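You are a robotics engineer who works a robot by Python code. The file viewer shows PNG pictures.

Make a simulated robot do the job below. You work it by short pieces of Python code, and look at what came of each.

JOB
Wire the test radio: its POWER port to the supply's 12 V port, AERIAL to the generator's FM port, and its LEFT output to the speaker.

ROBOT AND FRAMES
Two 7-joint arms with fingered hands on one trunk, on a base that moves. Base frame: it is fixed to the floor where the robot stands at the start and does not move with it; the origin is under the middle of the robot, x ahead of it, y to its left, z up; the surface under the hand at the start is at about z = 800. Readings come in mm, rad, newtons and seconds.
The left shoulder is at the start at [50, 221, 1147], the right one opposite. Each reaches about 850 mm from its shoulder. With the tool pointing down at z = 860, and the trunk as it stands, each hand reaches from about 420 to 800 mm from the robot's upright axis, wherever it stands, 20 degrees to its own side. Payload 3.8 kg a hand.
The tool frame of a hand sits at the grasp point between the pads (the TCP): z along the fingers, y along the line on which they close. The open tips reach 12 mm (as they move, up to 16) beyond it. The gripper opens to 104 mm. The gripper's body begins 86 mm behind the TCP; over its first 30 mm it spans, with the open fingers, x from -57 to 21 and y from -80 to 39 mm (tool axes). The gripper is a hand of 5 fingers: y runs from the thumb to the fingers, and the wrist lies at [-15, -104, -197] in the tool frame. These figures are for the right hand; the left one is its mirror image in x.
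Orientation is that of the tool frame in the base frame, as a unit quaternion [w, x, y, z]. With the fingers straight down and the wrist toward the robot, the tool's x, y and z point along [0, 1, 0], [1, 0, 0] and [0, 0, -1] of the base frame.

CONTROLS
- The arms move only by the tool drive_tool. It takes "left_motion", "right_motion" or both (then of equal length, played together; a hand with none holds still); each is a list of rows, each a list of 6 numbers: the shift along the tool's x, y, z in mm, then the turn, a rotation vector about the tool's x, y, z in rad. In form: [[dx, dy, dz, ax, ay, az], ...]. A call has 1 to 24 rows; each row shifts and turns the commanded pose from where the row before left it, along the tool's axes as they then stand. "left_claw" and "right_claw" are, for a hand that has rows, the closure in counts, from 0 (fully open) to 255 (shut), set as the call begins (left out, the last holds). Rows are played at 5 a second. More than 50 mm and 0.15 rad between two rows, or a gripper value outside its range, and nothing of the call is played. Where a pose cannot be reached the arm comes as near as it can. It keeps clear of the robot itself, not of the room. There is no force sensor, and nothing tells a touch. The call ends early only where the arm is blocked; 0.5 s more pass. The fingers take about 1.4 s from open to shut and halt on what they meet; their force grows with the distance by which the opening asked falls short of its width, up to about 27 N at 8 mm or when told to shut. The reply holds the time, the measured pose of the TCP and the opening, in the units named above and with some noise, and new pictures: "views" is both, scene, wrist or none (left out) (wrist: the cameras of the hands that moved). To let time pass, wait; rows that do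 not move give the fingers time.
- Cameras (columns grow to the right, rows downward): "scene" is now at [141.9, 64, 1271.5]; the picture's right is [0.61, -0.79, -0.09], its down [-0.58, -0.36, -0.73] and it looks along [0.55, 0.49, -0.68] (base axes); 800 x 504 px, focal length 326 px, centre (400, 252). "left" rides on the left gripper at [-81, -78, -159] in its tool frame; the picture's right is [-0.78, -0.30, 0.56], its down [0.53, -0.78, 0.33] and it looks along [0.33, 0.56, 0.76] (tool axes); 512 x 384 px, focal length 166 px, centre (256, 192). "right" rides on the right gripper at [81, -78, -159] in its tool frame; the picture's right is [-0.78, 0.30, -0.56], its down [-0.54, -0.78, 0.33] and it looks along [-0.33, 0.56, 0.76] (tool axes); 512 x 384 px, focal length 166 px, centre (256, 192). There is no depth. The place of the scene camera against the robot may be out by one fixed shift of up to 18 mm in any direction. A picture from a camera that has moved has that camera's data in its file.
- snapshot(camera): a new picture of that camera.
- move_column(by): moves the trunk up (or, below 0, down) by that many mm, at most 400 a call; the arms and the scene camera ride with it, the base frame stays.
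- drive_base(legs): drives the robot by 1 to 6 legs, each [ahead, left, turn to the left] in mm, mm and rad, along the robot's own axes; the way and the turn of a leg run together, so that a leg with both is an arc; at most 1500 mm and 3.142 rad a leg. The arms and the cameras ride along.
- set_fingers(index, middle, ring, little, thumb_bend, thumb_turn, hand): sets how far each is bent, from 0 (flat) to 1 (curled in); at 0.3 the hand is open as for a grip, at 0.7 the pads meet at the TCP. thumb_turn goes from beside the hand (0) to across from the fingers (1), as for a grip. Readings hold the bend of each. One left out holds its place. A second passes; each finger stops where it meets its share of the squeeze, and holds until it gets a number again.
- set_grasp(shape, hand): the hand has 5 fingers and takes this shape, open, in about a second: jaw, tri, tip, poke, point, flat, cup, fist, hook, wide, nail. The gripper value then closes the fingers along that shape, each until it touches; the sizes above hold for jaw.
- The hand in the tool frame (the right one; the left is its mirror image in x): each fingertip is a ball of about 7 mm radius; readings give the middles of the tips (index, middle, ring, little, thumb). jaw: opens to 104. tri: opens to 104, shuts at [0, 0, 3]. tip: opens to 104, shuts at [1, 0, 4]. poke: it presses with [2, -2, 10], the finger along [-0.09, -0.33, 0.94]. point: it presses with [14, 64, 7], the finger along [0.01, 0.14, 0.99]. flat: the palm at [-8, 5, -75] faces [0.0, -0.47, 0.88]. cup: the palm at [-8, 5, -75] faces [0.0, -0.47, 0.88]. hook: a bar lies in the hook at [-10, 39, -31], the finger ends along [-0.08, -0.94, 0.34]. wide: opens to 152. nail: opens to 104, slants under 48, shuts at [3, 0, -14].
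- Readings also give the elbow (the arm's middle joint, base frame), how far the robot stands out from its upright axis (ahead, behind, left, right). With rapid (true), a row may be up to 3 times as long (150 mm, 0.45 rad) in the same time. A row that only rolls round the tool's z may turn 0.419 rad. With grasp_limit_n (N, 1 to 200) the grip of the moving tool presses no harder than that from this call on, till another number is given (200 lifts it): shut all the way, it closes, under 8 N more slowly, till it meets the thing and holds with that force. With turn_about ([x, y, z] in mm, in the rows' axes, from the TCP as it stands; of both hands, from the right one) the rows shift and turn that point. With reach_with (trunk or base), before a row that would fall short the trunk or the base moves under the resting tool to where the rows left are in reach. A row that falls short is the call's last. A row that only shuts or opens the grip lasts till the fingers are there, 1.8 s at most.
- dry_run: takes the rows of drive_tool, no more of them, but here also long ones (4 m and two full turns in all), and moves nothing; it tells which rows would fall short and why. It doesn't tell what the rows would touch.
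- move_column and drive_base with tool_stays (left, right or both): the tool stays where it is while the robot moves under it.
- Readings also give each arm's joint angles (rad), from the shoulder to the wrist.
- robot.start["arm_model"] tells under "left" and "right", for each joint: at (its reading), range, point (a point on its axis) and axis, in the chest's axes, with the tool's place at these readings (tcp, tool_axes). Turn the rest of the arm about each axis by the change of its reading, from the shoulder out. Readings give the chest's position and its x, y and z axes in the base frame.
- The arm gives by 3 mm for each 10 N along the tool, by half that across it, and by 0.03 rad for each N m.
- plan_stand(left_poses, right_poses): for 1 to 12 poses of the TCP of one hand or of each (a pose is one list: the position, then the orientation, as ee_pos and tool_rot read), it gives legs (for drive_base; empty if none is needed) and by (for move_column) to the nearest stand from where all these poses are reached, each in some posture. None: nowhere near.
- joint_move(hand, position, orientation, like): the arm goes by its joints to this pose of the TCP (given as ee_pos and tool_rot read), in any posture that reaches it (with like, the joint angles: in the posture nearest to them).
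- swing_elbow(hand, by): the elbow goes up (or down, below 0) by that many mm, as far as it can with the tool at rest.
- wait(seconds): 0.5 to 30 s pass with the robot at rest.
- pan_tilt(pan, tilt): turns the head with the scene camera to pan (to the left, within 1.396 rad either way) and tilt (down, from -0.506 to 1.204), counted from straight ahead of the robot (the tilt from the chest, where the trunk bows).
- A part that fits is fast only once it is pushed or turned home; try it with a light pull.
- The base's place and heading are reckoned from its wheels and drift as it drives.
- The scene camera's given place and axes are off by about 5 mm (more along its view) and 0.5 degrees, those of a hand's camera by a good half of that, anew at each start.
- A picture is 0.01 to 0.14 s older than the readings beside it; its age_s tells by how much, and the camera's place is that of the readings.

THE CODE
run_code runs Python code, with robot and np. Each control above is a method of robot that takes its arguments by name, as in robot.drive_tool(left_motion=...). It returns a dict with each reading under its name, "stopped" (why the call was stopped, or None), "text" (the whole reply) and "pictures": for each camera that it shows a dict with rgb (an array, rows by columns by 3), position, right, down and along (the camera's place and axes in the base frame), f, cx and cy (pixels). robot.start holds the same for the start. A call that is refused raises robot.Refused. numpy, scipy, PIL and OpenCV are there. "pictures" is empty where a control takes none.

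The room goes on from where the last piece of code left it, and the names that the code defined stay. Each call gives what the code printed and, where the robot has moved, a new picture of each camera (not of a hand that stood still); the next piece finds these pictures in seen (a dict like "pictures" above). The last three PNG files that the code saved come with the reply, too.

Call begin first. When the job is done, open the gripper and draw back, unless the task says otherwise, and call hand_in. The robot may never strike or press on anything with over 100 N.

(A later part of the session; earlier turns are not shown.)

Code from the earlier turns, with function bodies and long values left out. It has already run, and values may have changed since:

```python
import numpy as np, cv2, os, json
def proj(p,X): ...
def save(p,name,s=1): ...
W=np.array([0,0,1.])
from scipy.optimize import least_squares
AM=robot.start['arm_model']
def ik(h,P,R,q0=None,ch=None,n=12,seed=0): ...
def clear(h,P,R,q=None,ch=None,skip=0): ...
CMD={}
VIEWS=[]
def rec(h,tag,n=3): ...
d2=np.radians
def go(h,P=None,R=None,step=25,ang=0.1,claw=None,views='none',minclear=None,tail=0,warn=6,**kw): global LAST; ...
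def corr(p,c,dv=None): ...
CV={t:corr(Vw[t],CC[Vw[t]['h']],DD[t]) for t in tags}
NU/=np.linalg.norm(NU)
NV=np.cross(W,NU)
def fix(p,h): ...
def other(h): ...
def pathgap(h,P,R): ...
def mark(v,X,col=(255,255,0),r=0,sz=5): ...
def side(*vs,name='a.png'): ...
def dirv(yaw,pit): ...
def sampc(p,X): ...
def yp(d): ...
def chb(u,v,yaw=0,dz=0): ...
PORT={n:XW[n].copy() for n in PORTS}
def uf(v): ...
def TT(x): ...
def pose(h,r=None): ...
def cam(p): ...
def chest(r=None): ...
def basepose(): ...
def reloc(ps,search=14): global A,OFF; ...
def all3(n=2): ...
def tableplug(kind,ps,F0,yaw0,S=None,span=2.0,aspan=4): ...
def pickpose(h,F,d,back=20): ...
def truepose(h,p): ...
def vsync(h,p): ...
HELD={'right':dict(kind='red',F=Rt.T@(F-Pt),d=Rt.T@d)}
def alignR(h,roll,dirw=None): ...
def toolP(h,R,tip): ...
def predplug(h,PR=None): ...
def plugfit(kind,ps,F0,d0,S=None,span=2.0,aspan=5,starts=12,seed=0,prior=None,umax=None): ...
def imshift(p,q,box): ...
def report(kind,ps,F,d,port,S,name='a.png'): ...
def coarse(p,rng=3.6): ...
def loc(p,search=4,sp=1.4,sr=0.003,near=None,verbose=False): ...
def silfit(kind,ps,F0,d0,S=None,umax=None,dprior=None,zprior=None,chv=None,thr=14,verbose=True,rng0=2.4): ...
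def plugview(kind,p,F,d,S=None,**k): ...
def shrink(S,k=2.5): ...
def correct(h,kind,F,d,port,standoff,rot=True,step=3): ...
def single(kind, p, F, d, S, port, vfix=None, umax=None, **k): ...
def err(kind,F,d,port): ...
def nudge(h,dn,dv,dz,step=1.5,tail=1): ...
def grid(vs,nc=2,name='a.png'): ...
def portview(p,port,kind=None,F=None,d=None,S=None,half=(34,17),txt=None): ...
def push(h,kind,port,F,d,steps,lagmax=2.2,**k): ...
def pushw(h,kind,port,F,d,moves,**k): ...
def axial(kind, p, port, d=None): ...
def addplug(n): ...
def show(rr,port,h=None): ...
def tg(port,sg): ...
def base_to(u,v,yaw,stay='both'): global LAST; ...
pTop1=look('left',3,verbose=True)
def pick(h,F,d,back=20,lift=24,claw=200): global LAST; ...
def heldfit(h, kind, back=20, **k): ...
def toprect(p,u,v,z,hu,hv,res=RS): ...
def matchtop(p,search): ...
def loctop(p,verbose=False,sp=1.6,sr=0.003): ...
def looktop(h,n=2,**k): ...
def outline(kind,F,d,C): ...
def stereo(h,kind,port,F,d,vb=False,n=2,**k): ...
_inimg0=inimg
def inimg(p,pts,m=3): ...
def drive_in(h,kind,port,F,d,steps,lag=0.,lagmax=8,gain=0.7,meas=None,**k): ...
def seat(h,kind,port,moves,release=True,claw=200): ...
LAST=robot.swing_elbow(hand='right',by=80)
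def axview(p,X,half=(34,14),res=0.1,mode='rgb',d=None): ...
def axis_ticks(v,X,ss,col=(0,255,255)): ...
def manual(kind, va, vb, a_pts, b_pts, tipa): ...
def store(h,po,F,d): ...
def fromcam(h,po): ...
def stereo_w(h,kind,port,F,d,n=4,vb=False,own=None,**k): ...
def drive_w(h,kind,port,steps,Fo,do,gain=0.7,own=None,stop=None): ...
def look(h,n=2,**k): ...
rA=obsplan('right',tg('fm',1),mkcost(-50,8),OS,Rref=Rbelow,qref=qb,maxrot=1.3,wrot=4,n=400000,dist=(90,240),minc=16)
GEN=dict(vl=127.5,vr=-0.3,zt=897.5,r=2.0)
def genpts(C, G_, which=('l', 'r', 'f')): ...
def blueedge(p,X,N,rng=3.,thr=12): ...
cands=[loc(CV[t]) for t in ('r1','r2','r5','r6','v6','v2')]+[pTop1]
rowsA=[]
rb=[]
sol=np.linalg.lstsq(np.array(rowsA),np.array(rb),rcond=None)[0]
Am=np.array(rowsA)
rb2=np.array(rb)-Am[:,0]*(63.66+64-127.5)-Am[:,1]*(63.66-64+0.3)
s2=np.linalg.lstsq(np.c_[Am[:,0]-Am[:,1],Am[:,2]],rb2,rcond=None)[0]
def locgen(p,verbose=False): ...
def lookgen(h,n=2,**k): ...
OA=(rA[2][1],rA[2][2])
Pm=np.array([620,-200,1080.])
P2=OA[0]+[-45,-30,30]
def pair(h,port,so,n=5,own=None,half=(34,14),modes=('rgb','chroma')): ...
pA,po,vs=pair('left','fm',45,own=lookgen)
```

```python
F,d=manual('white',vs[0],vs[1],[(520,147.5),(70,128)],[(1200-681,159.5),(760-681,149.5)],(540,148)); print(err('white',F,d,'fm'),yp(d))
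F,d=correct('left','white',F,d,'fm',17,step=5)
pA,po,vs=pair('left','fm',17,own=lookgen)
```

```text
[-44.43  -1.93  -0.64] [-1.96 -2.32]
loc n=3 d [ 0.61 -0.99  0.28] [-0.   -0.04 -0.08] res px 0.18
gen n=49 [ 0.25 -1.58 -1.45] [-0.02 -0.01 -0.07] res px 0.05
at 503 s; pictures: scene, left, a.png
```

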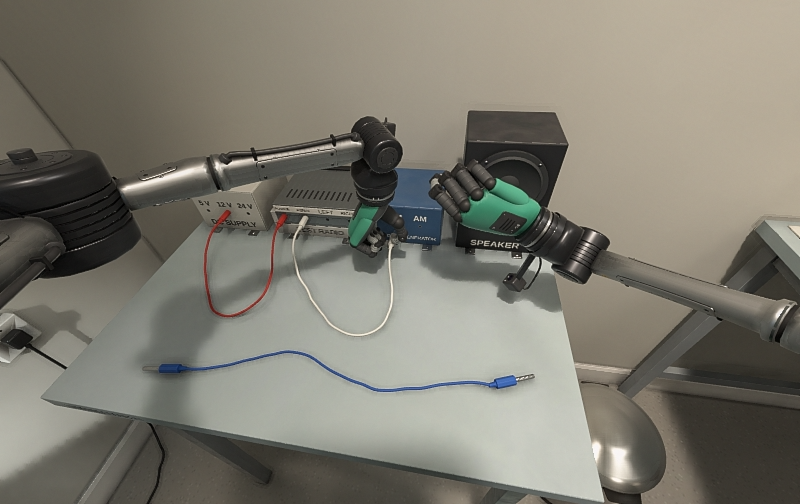

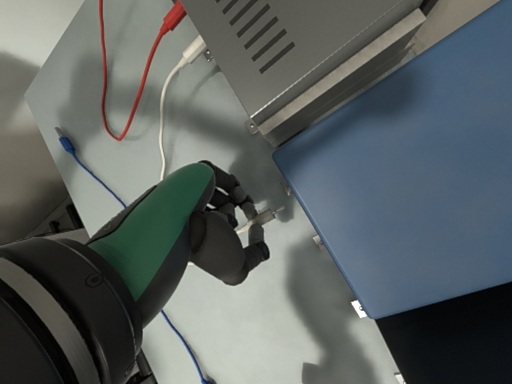

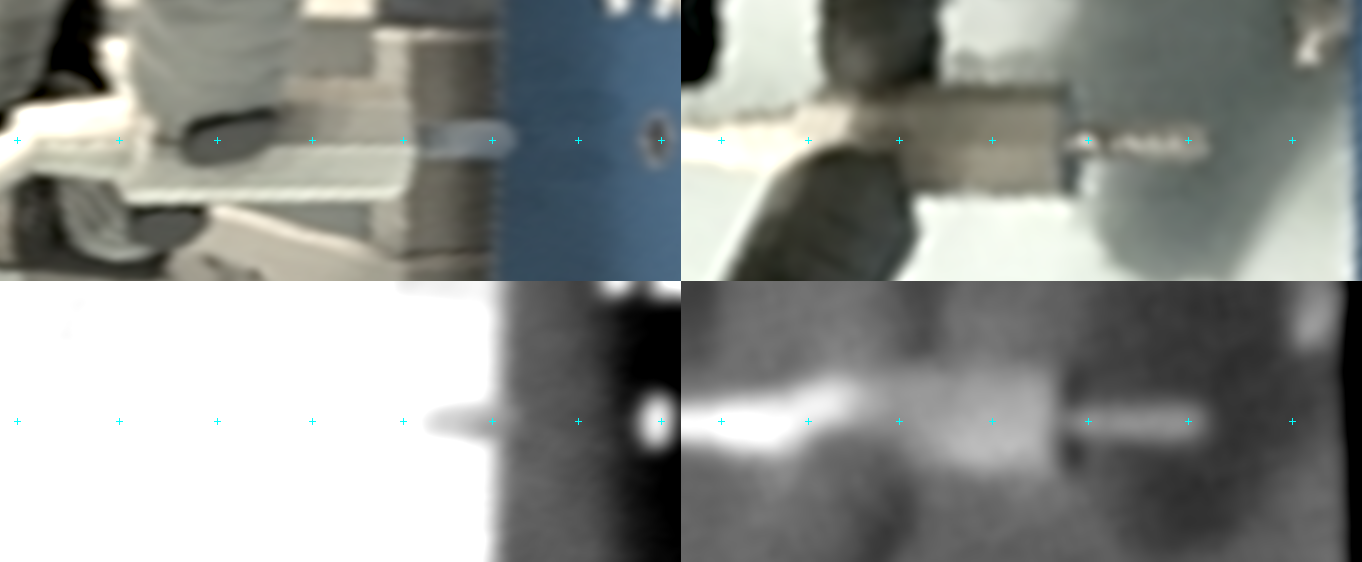

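```python
F,d=manual('white',vs[0],vs[1],[(495,140),(70,139)],[(1195-681,142.5),(760-681,140.5)],(517,140)); print(err('white',F,d,'fm'),yp(d))
store('left',po,F,d); out=[]
for so in (9,4.5,2.2):
    F,d=correct('left','white',F,d,'fm',so,rot=False,step=4)
    po=lookgen('left',3,verbose=True); F,d=fromcam('left',po); print(so,err('white',F,d,'fm'),yp(d)); pA=look('right',3,near=PORT['fm'],verbose=True)
    a_=axview(pA,PORT['fm']-20*NU); b_=axview(po,PORT['fm']-20*NU)
    for v in (a_,b_): axis_ticks(v,PORT['fm'],range(-60,1,10)); mark(v,F+13.8*d,(255,0,0),sz=3)
    out+=[a_,b_]
grid(out)
```

```text
[-17.33  -0.2    0.06] [-0.95 -0.1 ]
gen n=49 [-0.08 -1.76 -0.63] [-0.03  0.   -0.1 ] res px 0.07
9 [-9.74  0.25  0.51] [-0.97 -0.11]
loc n=4 d [ 0.68 -1.12  0.56] [-0.01 -0.05 -0.08] res px 0.19
gen n=48 [-0.91 -1.8  -0.08] [-0.02  0.03  0.01] res px 0.05
4.5 [-3.93  0.15  0.08] [-0.9  -0.19]
loc n=4 d [ 0.48 -1.03  0.38] [-0.02 -0.04 -0.06] res px 0.23
gen n=49 [-0.78 -1.41 -0.43] [-0.03  0.02 -0.13] res px 0.09
2.2 [-2.38 -0.09 -0.63] [-0.9  -0.09]
loc n=4 d [ 0.56 -1.14  0.28] [-0.03 -0.04 -0.07] res px 0.21
at 505 s; pictures: scene, left, a.png
```

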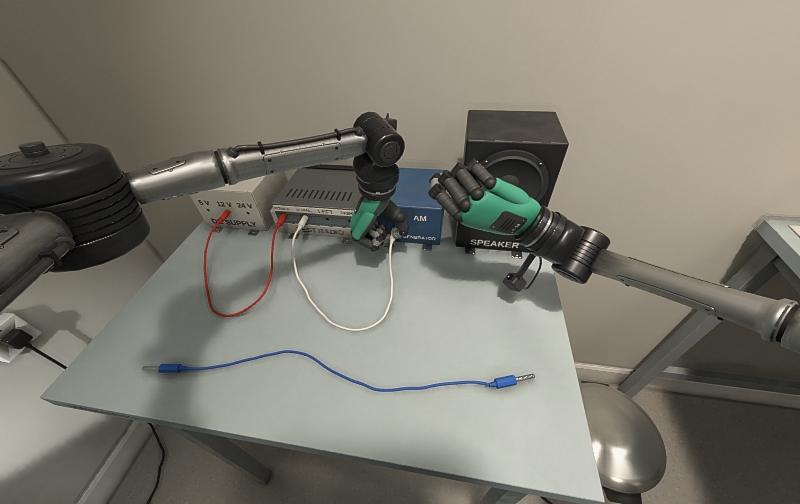

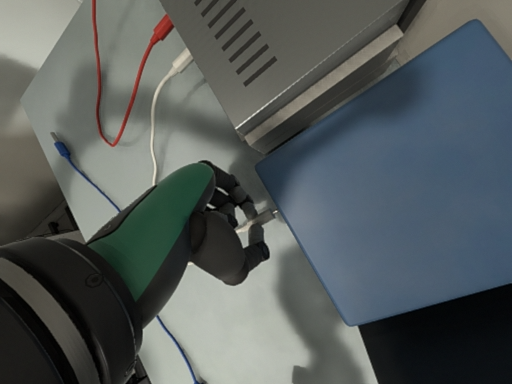

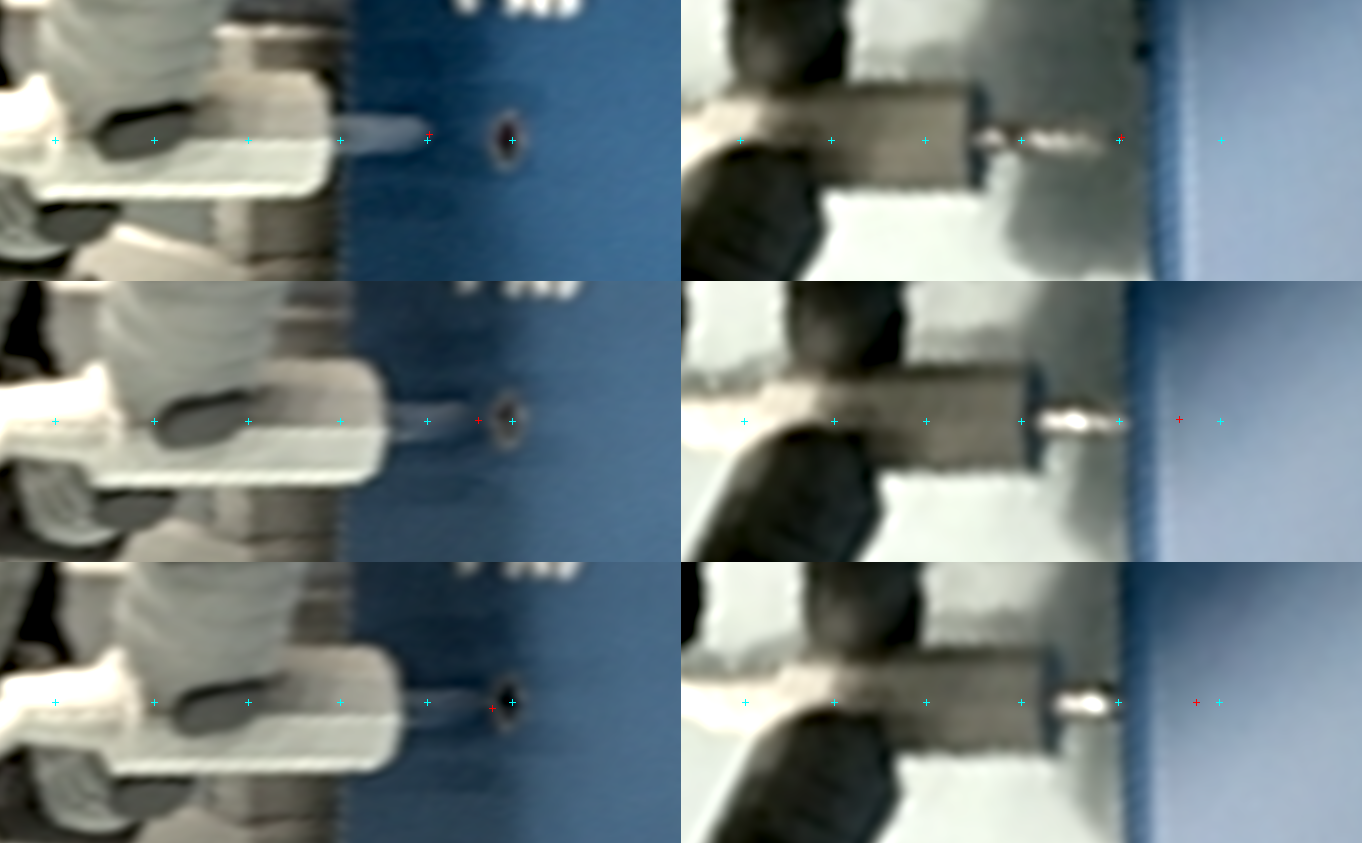

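```python
PORT['fm']=PORT['fm']+[0,0,0.1]
go('left',claw=255,grasp_limit_n=27,tail=1)
Fo,do=fromcam('left',lookgen('left',2))
Fo,do=drive_w('left','white','fm',[0.7,1.2,1.5,1.5,2,2,2],Fo,do,own=lookgen,stop=3.5)
```

```text
step 0.7 corr 0.1 0.1 hand says tip [-0.87  0.08 -0.49] [-0.92 -0.22] lag -0.6 read [ 1.22  0.54 -0.9 ] 5.2
step 1.2 corr -0.1 0.3 hand says tip [ 0.27  0.09 -0.03] [-0.9  -0.16] lag -0.5 read [ 1.85  1.18 -0.25] 5.2
step 1.5 corr -0.1 0.0 hand says tip [ 0.62 -0.03  0.37] [-0.87 -0.15] lag 0.6 read [ 0.89  1.22 -0.07] 5.2
step 1.5 corr 0.0 -0.3 hand says tip [2.26 0.28 0.2 ] [-0.85 -0.15] lag 0.5 read [1.58 0.94 0.09] 5.2
step 2.0 corr -0.2 -0.1 hand says tip [ 4.01  0.03 -0.09] [-0.72 -0.13] lag 0.7 read [-0.24  1.3  -0.56] 5.2
step 2.0 corr -0.0 0.0 hand says tip [ 6.43  0.23 -0.15] [-0.7  -0.01] lag 0.3 read [ 1.73  1.99 -1.57] 5.0
step 2.0 corr -0.2 0.1 hand says tip [ 7.82  0.01 -0.52] [-0.73 -0.02] lag 0.9 read [ 0.37  1.42 -1.18] 5.0
at 511 s; pictures: scene, left, a.png
```

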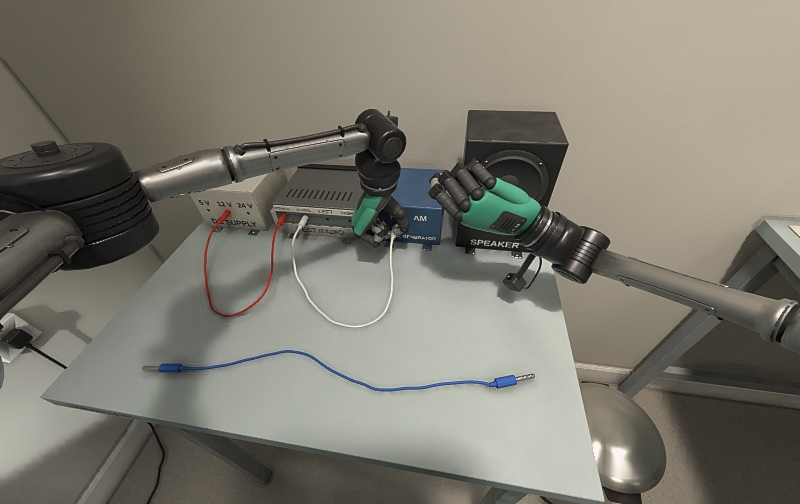

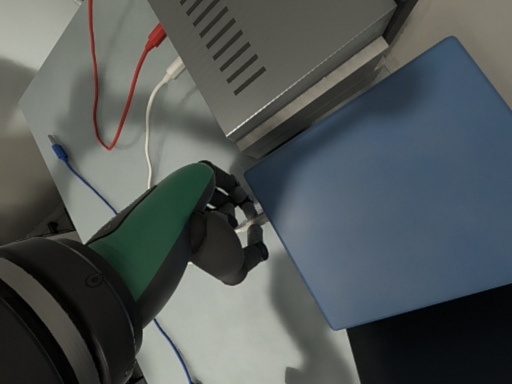

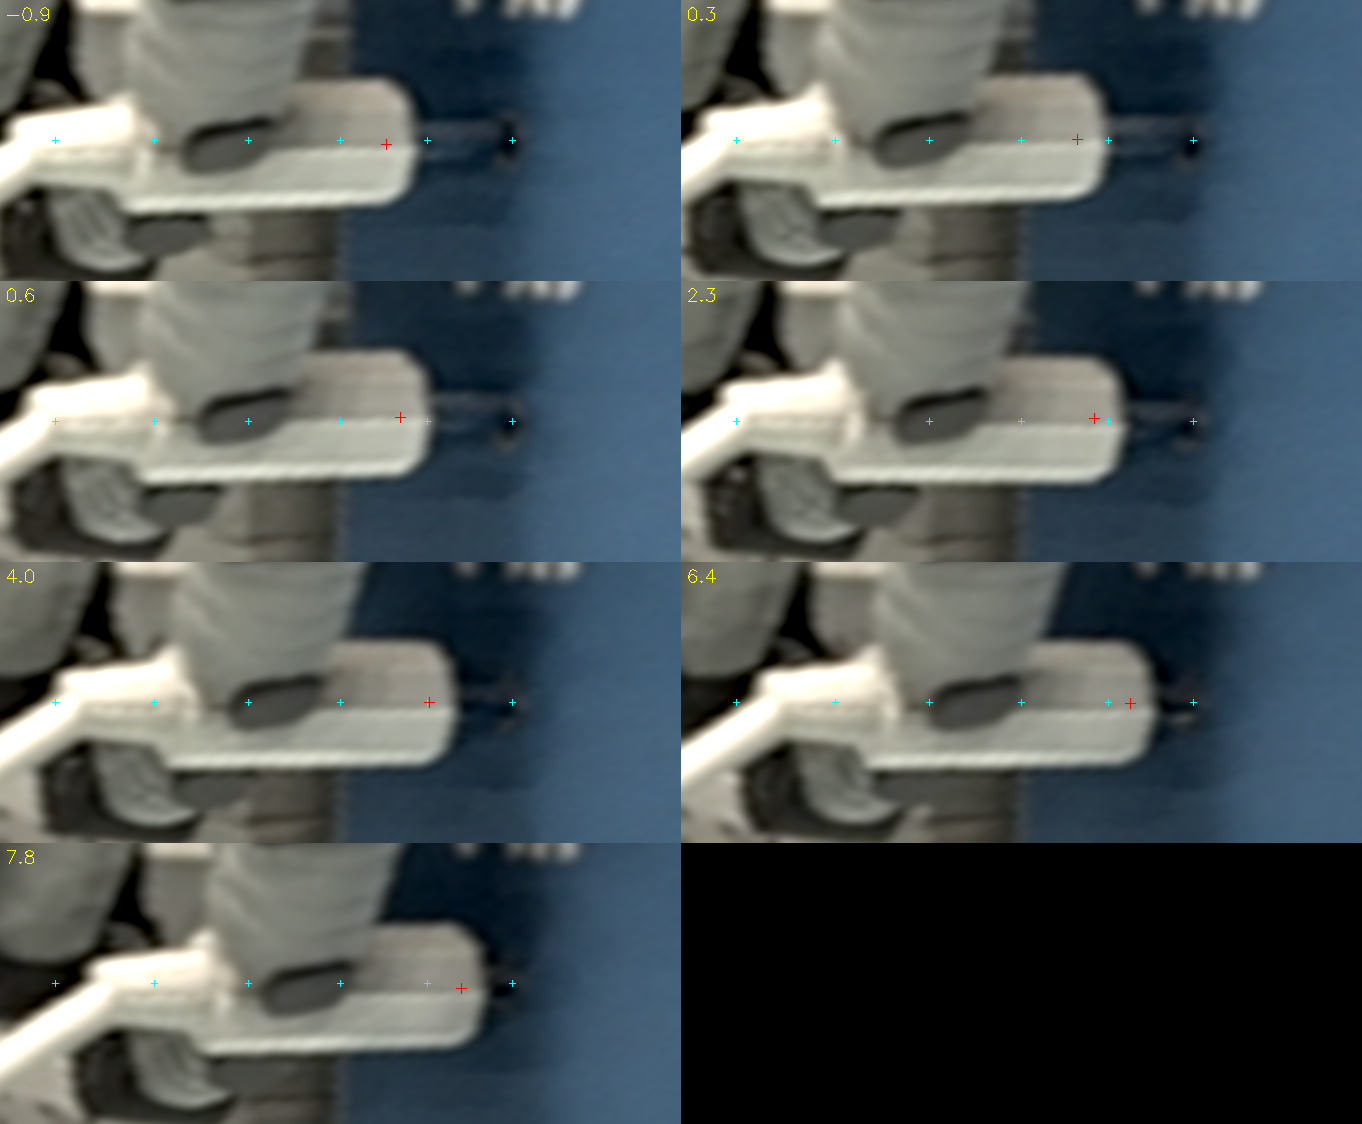

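```python
Fo,do=drive_w('left','white','fm',[2]*8,Fo,do,own=lookgen,stop=6)
```

```text
step 2.0 corr -0.0 0.4 hand says tip [ 9.05  0.19 -0.17] [-0.74 -0.14] lag 0.8 read [-0.51  1.48 -1.03] 5.0
step 2.0 corr -0.2 0.1 hand says tip [ 9.68 -0.74  0.02] [-0.65 -0.14] lag 2.1 read [-3.04  1.02 -1.19] 5.0
step 2.0 corr 0.5 -0.1 hand says tip [10.43 -0.62  0.17] [-0.69 -0.14] lag 3.4 read [-2.94  0.28 -1.42] 5.0
step 2.0 corr 0.4 -0.2 hand says tip [13.48  0.29  0.17] [-0.8  -0.16] lag 2.3 read [-2.05  1.02 -1.05] 5.7
step 2.0 corr -0.2 -0.2 hand says tip [15.35  0.13  0.12] [-0.75 -0.1 ] lag 2.5 read [-2.42  0.06 -0.26] 5.8
at 515 s; pictures: scene, left, a.png
```

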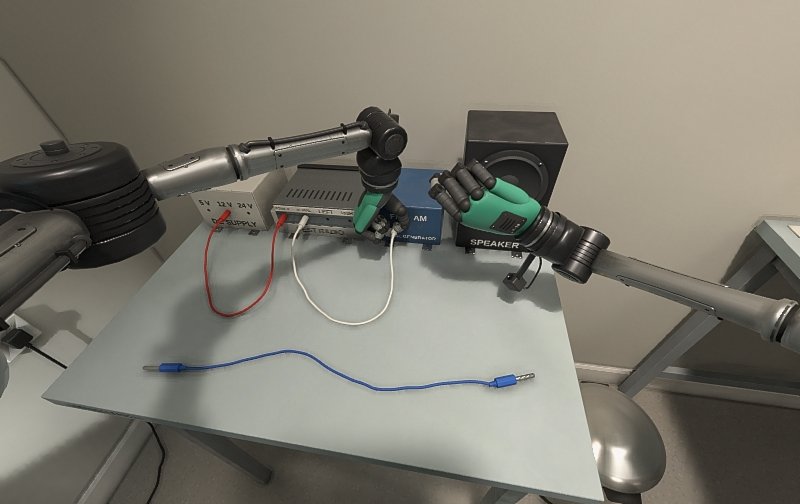

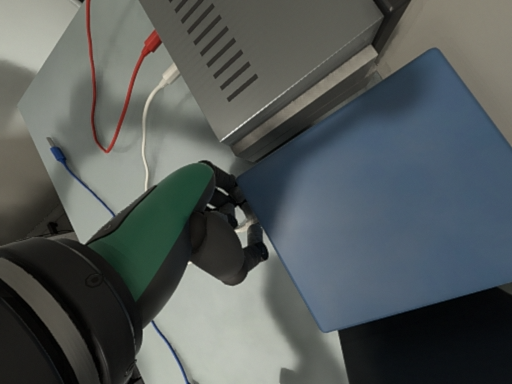

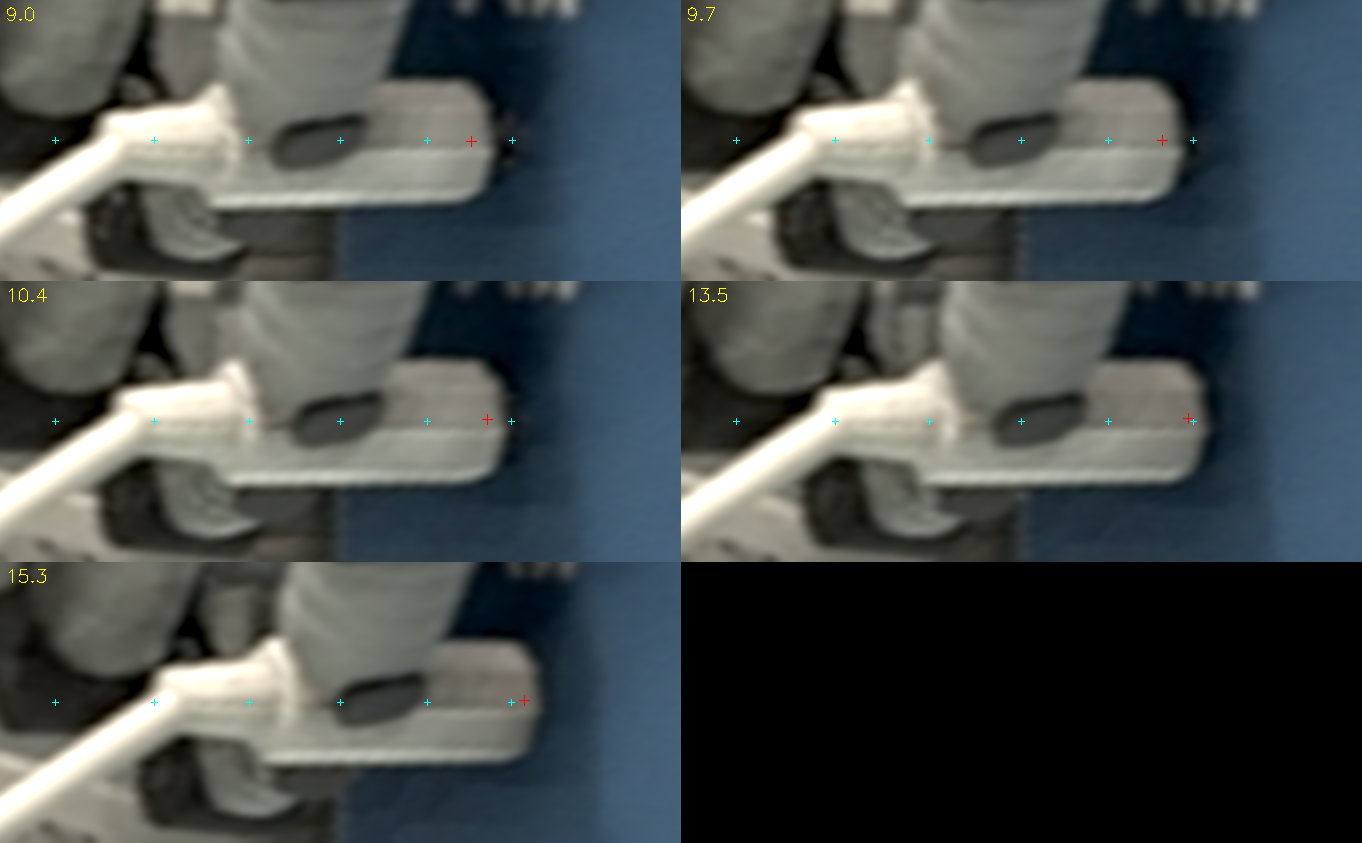

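```python
import inspect
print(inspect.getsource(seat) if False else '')
seat('left','white','fm',[2,-6,-2,6,-4])
```

```text
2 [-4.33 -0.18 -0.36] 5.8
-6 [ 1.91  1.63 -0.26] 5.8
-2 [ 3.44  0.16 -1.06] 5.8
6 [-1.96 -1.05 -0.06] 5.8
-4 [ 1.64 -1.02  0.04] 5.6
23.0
at 522 s; pictures: scene, left, a.png
```

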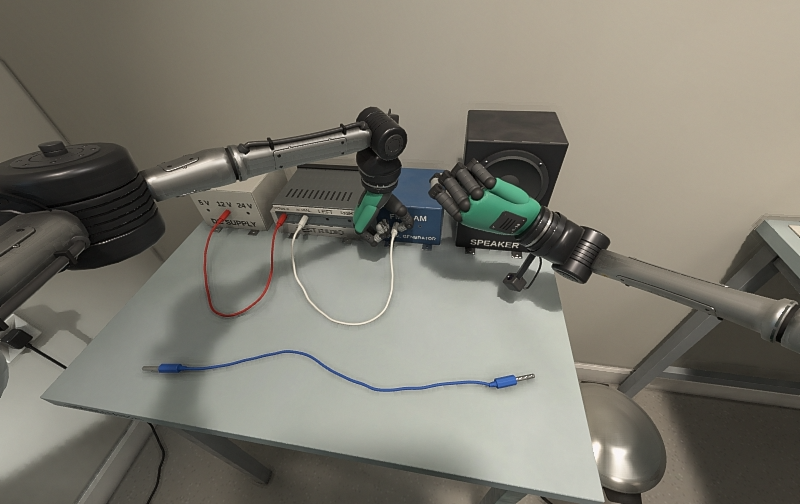

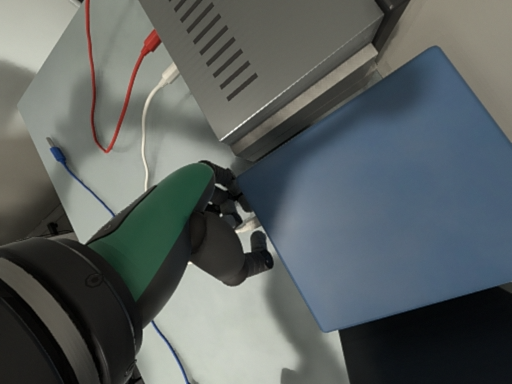

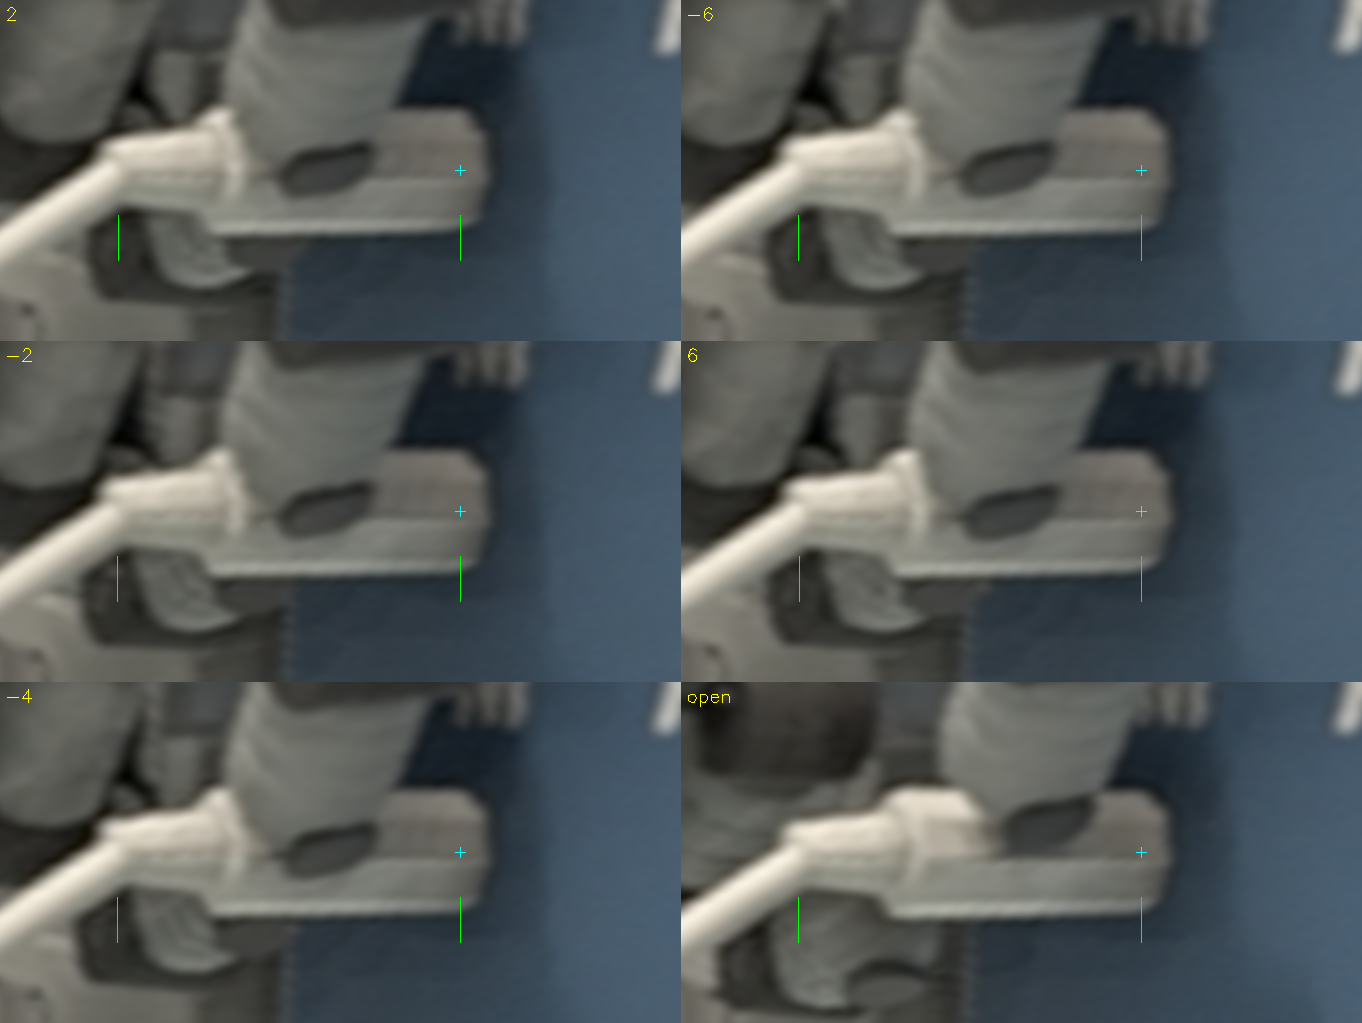

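```python
P,R=CMD['left']
go('left',P-35*R[:,2]-5*NU,step=6)
go('left',CMD['left'][0]+[-60,30,60],step=15)
addplug('fm')
names=[k for k,v in globals().items() if callable(v) and getattr(v,'__module__',None) in (None,'__main__') or (callable(v) and hasattr(v,'__code__') and v.__code__.co_filename.startswith('<'))]
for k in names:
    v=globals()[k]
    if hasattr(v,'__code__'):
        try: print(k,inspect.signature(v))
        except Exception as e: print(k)
```

```text
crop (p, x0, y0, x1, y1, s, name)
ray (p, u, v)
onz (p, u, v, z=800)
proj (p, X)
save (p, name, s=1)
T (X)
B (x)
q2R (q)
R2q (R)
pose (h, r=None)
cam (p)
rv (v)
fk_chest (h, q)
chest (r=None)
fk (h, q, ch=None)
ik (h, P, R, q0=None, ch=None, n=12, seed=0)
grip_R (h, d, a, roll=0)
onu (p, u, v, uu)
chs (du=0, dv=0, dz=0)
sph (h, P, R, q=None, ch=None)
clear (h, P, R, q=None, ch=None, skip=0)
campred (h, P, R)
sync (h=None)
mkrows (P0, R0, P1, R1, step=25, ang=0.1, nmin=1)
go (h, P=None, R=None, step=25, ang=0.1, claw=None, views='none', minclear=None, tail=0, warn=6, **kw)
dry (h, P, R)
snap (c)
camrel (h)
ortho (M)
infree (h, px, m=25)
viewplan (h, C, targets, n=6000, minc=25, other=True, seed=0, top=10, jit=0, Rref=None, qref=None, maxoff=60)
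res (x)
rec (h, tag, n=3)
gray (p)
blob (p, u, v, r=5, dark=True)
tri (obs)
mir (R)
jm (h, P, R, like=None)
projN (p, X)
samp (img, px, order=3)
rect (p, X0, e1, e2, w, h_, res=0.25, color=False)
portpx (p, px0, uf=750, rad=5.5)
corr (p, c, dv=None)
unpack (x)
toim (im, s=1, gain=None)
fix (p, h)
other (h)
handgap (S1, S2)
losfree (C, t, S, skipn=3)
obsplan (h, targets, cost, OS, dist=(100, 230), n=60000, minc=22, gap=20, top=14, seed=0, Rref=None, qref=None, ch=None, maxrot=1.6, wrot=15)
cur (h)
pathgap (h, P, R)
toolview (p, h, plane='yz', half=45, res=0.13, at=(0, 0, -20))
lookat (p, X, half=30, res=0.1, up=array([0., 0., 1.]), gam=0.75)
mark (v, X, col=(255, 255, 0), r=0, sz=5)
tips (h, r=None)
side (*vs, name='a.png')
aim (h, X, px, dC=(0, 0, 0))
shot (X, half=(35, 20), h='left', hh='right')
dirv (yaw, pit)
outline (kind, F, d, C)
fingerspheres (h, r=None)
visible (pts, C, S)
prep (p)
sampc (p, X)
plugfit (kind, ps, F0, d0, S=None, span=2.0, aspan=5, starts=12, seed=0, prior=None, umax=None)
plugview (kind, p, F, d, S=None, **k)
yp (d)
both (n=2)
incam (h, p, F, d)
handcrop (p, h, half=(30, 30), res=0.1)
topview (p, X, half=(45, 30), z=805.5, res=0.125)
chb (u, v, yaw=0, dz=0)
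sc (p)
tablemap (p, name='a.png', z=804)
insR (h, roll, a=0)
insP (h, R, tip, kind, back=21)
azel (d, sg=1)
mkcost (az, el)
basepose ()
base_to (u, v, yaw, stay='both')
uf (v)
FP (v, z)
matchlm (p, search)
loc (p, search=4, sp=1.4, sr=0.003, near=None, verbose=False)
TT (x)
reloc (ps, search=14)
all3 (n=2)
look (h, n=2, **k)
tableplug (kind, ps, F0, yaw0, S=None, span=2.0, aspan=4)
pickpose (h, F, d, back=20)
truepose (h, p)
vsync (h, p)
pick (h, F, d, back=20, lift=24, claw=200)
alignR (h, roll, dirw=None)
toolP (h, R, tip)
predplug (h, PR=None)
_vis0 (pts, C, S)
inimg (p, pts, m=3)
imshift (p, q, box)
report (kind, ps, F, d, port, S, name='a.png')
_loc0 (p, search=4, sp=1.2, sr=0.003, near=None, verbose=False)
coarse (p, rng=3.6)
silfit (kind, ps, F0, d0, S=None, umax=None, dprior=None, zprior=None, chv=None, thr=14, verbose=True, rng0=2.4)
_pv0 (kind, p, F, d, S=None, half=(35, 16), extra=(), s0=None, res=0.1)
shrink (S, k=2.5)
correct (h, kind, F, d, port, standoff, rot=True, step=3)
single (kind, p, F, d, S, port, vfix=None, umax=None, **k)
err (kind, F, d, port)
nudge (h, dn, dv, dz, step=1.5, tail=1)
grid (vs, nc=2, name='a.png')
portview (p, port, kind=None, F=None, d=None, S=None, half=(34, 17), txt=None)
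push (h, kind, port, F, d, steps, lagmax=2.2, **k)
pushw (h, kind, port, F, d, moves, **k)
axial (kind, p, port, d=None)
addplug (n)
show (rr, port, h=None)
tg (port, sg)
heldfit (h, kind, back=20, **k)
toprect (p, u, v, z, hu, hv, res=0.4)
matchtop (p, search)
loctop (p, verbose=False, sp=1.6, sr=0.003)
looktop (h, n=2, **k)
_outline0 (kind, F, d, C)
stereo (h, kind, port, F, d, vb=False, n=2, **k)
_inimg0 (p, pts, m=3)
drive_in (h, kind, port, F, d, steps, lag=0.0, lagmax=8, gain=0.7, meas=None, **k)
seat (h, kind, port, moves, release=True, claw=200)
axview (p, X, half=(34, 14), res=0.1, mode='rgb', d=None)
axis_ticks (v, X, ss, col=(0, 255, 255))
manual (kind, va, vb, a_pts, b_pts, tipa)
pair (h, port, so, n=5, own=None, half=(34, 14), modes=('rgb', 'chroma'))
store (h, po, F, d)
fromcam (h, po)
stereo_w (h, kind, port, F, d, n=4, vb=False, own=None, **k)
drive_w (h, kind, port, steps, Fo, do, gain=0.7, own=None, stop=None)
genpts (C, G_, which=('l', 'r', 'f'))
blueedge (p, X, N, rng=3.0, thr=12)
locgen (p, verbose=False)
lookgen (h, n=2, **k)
at 525 s; pictures: scene, left
```

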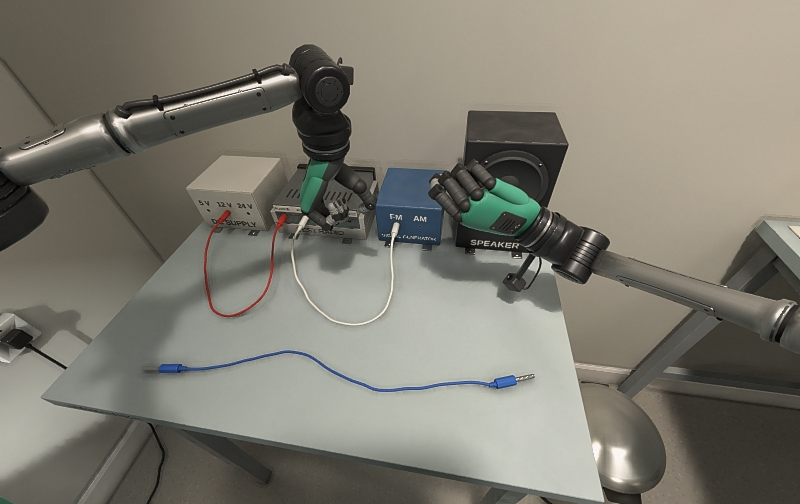

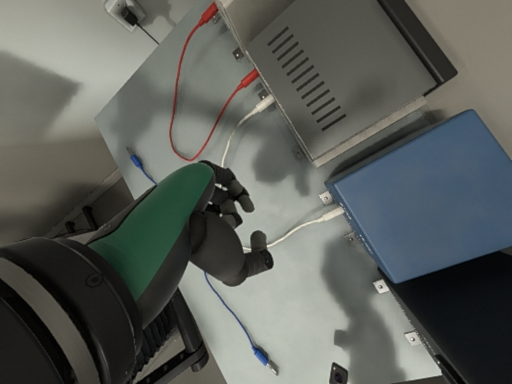

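```python
p=look('right',3)
v=axview(p,PORT['fm']-15*NU,half=(40,22))
v=axis_ticks(v,PORT['fm'],[0,-28,-38]) or v
print(type(v))
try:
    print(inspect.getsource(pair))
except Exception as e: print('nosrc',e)
save(p,'b.png',2)
try:
    side(v)
except Exception as e: print(e)
print(HELD); print({k:np.round(v,1) for k,v in PORT.items()}); print(NU,NV)
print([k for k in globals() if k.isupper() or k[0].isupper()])
```

```text
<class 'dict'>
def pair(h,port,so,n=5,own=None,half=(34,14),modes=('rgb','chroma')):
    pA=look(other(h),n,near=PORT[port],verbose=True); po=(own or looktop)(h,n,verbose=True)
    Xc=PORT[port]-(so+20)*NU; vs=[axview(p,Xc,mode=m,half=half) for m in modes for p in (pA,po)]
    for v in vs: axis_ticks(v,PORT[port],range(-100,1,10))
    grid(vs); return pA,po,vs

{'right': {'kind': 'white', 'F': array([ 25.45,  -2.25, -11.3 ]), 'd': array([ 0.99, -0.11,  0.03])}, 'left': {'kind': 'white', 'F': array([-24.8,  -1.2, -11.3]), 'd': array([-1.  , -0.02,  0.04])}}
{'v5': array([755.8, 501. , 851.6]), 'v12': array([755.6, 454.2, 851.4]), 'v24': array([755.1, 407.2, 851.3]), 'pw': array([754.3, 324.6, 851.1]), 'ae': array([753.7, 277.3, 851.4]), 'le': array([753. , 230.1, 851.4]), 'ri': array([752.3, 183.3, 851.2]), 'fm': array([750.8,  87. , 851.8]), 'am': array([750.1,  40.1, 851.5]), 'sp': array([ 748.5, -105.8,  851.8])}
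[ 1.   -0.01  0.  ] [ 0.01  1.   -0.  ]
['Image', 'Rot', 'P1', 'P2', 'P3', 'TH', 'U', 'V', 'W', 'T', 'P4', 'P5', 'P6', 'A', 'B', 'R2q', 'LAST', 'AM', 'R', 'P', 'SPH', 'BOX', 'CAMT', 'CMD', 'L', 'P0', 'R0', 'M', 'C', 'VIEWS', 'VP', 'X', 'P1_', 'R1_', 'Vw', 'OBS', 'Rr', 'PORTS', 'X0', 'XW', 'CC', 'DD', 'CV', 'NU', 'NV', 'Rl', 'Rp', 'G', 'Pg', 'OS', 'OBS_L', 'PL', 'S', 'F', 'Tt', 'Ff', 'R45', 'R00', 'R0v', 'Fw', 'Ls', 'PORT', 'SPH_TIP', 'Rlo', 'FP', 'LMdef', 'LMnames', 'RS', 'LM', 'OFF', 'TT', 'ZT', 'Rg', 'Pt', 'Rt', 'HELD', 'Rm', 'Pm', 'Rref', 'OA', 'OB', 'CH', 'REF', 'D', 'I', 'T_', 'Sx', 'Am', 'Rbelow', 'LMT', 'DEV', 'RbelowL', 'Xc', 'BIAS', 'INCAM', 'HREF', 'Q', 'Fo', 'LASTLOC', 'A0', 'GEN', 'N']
at 525 s; pictures: b.png, a.png
```

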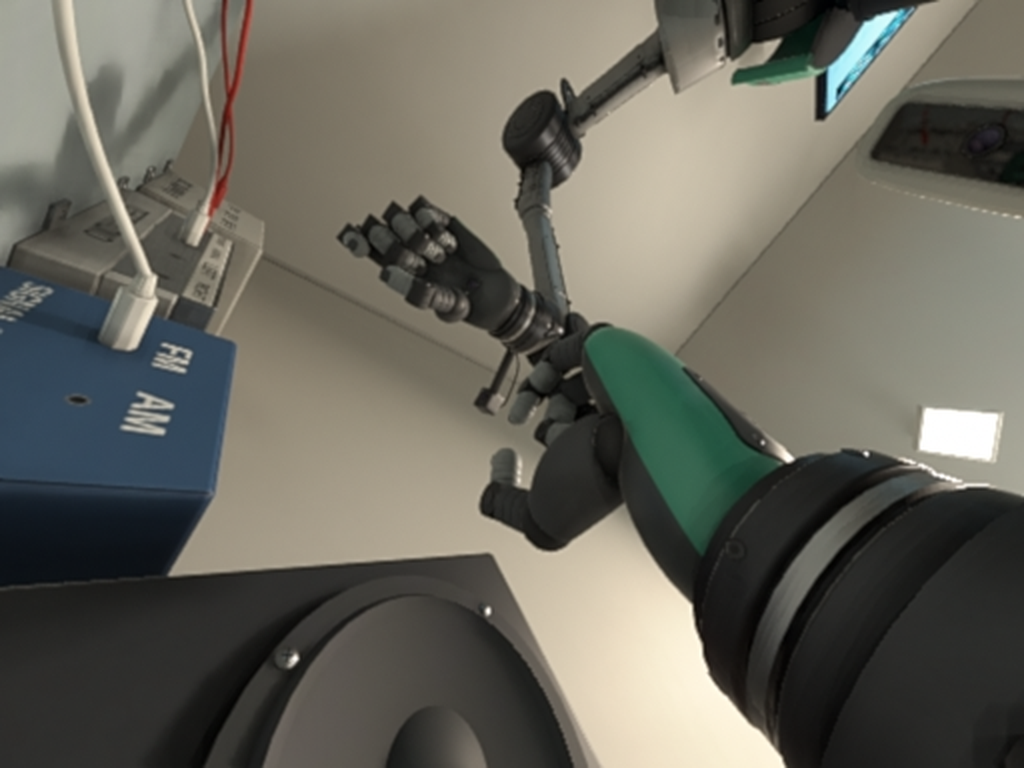

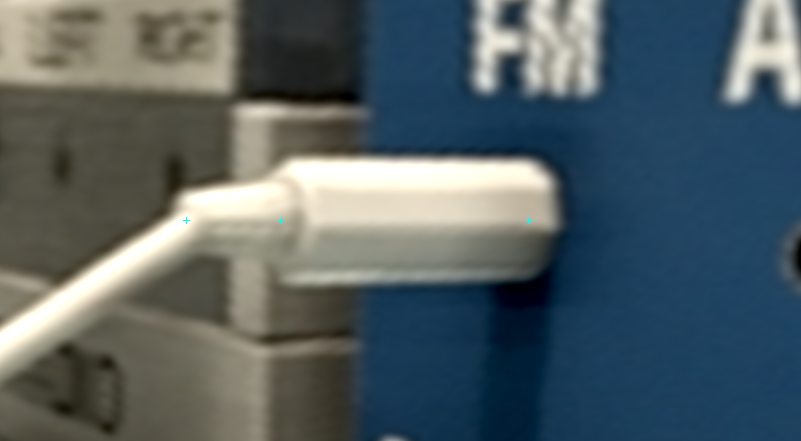

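```python
print(pathgap('right',OA[0]+[-45,-30,30],CMD['right'][1]))
go('right',OA[0]+[-45,-30,30],step=15)
go('right',[620,-200,1080],step=25)
go('left',[600,230,1020],step=25)
print(LAST['left_joint angles'],LAST['right_joint angles']); print(AM['right']['range'])
HELD['right']=dict(kind='blue',F=np.array([25,-1.3,-11.]),d=np.array([1,-0.02,0.035]))
Ri=alignR('right',33); Pi=toolP('right',Ri,PORT['le']+29.5*NU)
print('clear',clear('right',Pi,Ri))
for st in [(100,213,12),(110,213,12),(100,230,12)]:
    for o in ik('right',Pi,Ri,ch=chb(st[0],st[1],d2(st[2]))): print(st,round(o[0],1),round(o[1],2),o[2],o[3].round())
Pg,Rg=pickpose('right',np.array([428,400,807.]),dirv(d2(98),0),20.5)
for st in [(-20,213,35),(-20,213,20),(0,300,20),(-40,213,12),(20,213,35)]:
    for o in ik('right',Pg,Rg,ch=chb(st[0],st[1],d2(st[2]))): print('pick',st,round(o[0],1),round(o[1],2),o[2],o[3].round())
```

```text
(np.float64(86.9709309700021), 29.7)
[1.728, 1.267, -1.314, 1.963, 1.555, -1.871, 2.433] [1.511, 1.096, -1.737, 1.632, -2.58, -1.196, 2.635]
[[-1.15192, 2.96706], [-0.40143, 2.56563], [-2.56563, 2.56563], [0.03491, 2.51327], [-2.86234, 2.86234], [-2.00713, 2.00713], [-3.00197, 3.00197]]
clear (2.9, 'rad', 5)
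(100, 213, 12) 0.0 0.58 [ 1.65  0.4  -1.73  1.1  -1.59  1.43 -0.6 ] [ 488.  -20. 1125.]
(100, 213, 12) 0.0 0.47 [ 1.52  0.41 -1.49  1.1   1.35 -1.54  2.53] [ 484.  -22. 1094.]
(100, 213, 12) 0.1 0.1 [ 1.05  0.12 -0.52  1.1   0.43 -1.91  2.23] [442.  39. 988.]
(100, 213, 12) 0.0 0.05 [ 0.98 -0.35  0.22  1.1   2.65  1.89 -1.36] [397. 147. 983.]
(110, 213, 12) 0.0 0.58 [ 1.66  0.43 -1.74  1.17 -1.6   1.42 -0.56] [ 497.  -28. 1126.]
(110, 213, 12) 0.0 0.43 [ 1.57  0.44 -1.59  1.17  1.43 -1.5   2.57] [ 495.  -30. 1106.]
(110, 213, 12) 0.0 0.27 [ 1.26  0.36 -1.06  1.17  0.99 -1.74  2.48] [ 478.  -17. 1037.]
(110, 213, 12) 0.0 0.05 [ 0.94 -0.35  0.18  1.17  2.66  1.92 -1.36] [399. 146. 974.]
(110, 213, 12) 0.1 0.03 [ 0.93 -0.15 -0.11  1.17 -0.1  -1.98  1.97] [418.  99. 964.]
(100, 230, 12) 0.0 0.58 [ 1.65  0.45 -1.73  1.15 -1.6   1.42 -0.61] [ 486.  -18. 1125.]
(100, 230, 12) 0.0 0.48 [ 1.53  0.46 -1.52  1.15  1.38 -1.52  2.52] [ 483.  -20. 1098.]
(100, 230, 12) 0.0 0.27 [ 1.26  0.38 -1.04  1.15  0.98 -1.74  2.44] [ 467.   -6. 1037.]
(100, 230, 12) 0.1 0.06 [ 1.    0.09 -0.4   1.15  0.31 -1.95  2.15] [433.  59. 976.]
(100, 230, 12) 0.0 0.06 [ 0.96 -0.34  0.24  1.15  2.63  1.91 -1.41] [395. 161. 979.]
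pick (-20, 213, 35) 0.2 0.38 [ 1.58  0.71 -1.91  2.05 -2.49  1.49 -1.13] [ 440.   58. 1104.]
pick (-20, 213, 35) 0.0 0.35 [ 1.1   0.75 -1.42  2.05  0.42 -1.65  1.74] [ 410.   29. 1016.]
pick (-20, 213, 35) 0.0 0.32 [ 0.24  0.14 -0.48  2.05 -0.36 -1.68  0.86] [210.  72. 859.]
pick (-20, 213, 20) 0.0 0.47 [ 1.32  0.42 -1.62  1.83  0.52 -1.54  1.7 ] [ 377.   25. 1038.]
pick (-20, 213, 20) 0.0 0.47 [ 1.65  0.35 -1.96  1.83 -2.39  1.37 -1.21] [ 395.   50. 1118.]
pick (-20, 213, 20) 0.0 0.35 [ 0.91  0.36 -1.21  1.83  0.21 -1.66  1.38] [322.  21. 950.]
pick (0, 300, 20) 0.1 0.38 [ 1.78  0.57 -2.14  2.14 -2.47  1.33 -1.08] [ 415.   71. 1149.]
pick (0, 300, 20) 0.0 0.37 [ 0.21  0.2  -0.61  2.14 -0.27 -1.64  0.78] [180.  87. 859.]
pick (0, 300, 20) 0.0 0.34 [ 0.73  0.62 -1.11  2.14  0.17 -1.67  1.35] [317.  22. 943.]
pick (-40, 213, 12) 0.0 0.52 [ 1.66  0.17 -1.97  1.65 -2.34  1.26 -1.32] [ 347.   45. 1121.]
pick (-40, 213, 12) 0.0 0.48 [ 1.11  0.23 -1.39  1.65  0.35 -1.53  1.41] [302.  20. 986.]
pick (-40, 213, 12) 0.0 0.42 [ 0.73  0.08 -0.99  1.65 -0.03 -1.59  1.05] [228.  46. 911.]
pick (20, 213, 35) 0.0 0.34 [ 1.51  0.67 -1.87  2.12 -2.52  1.6  -1.07] [ 477.   68. 1088.]
pick (20, 213, 35) 0.0 0.31 [ 0.14  0.07 -0.53  2.12 -0.48 -1.7   0.85] [214.  72. 854.]
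at 531 s; pictures: scene, right, left
```

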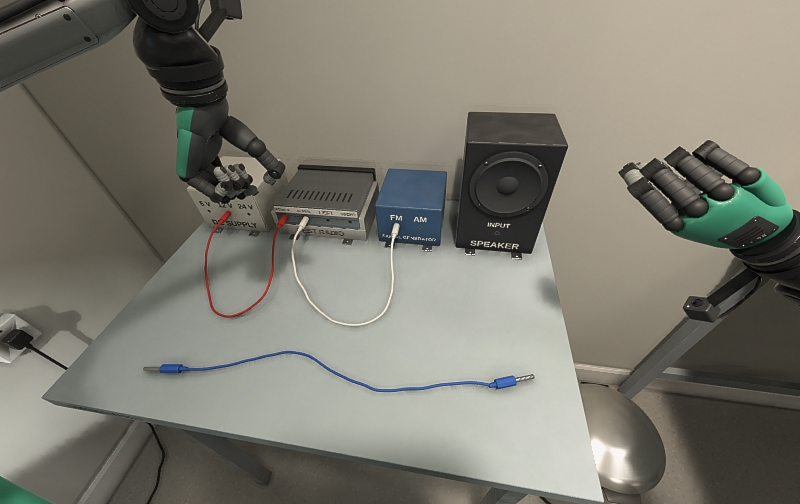

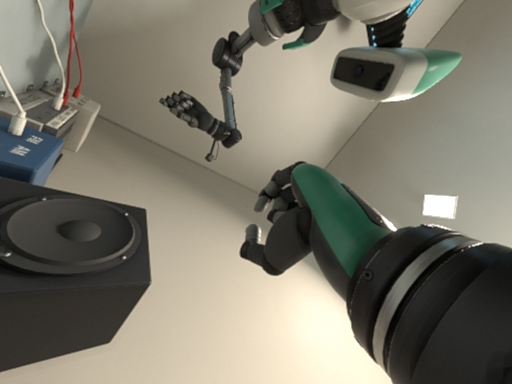

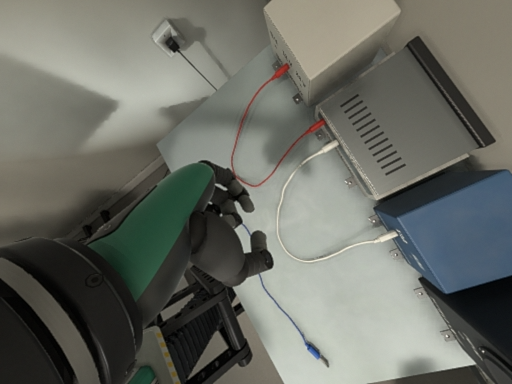

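```python
base_to(-30,-6.5,-8,stay=None)
base_to(-30,213,20,stay=None)
LAST=robot.pan_tilt(pan=-0.15,tilt=0.65)
Ph=Pg+[40,-120,200]
o=ik('right',Ph,Rg,q0=np.array([1.32,0.42,-1.62,1.83,0.52,-1.54,1.7]))[0]; print(Ph,o)
```

```text
None []
base [-25.    -6.45] -7.807929104524867 L [ 466.35  233.9  1019.1 ] [ 204.84  461.02 1159.2 ] R [ 485.79 -200.33 1080.2 ] [ 113.8  -498.68 1112.8 ]
None []
base [-28.48 214.04] 20.037819738833143 L [ 293.41  653.   1019.1 ] [ -42.4   731.09 1157.3 ] R [ 510.89  278.37 1079.  ] [ 317.51 -155.61 1112.6 ]
[473.05 256.98 994.2 ] (np.float64(0.00683411961224564), np.float64(0.36877207180816285), array([ 1.84,  0.88, -1.57,  2.14,  1.05, -1.54,  1.47]), array([ 356.07, -100.94, 1174.94]))
at 540 s; pictures: scene, right, left
```

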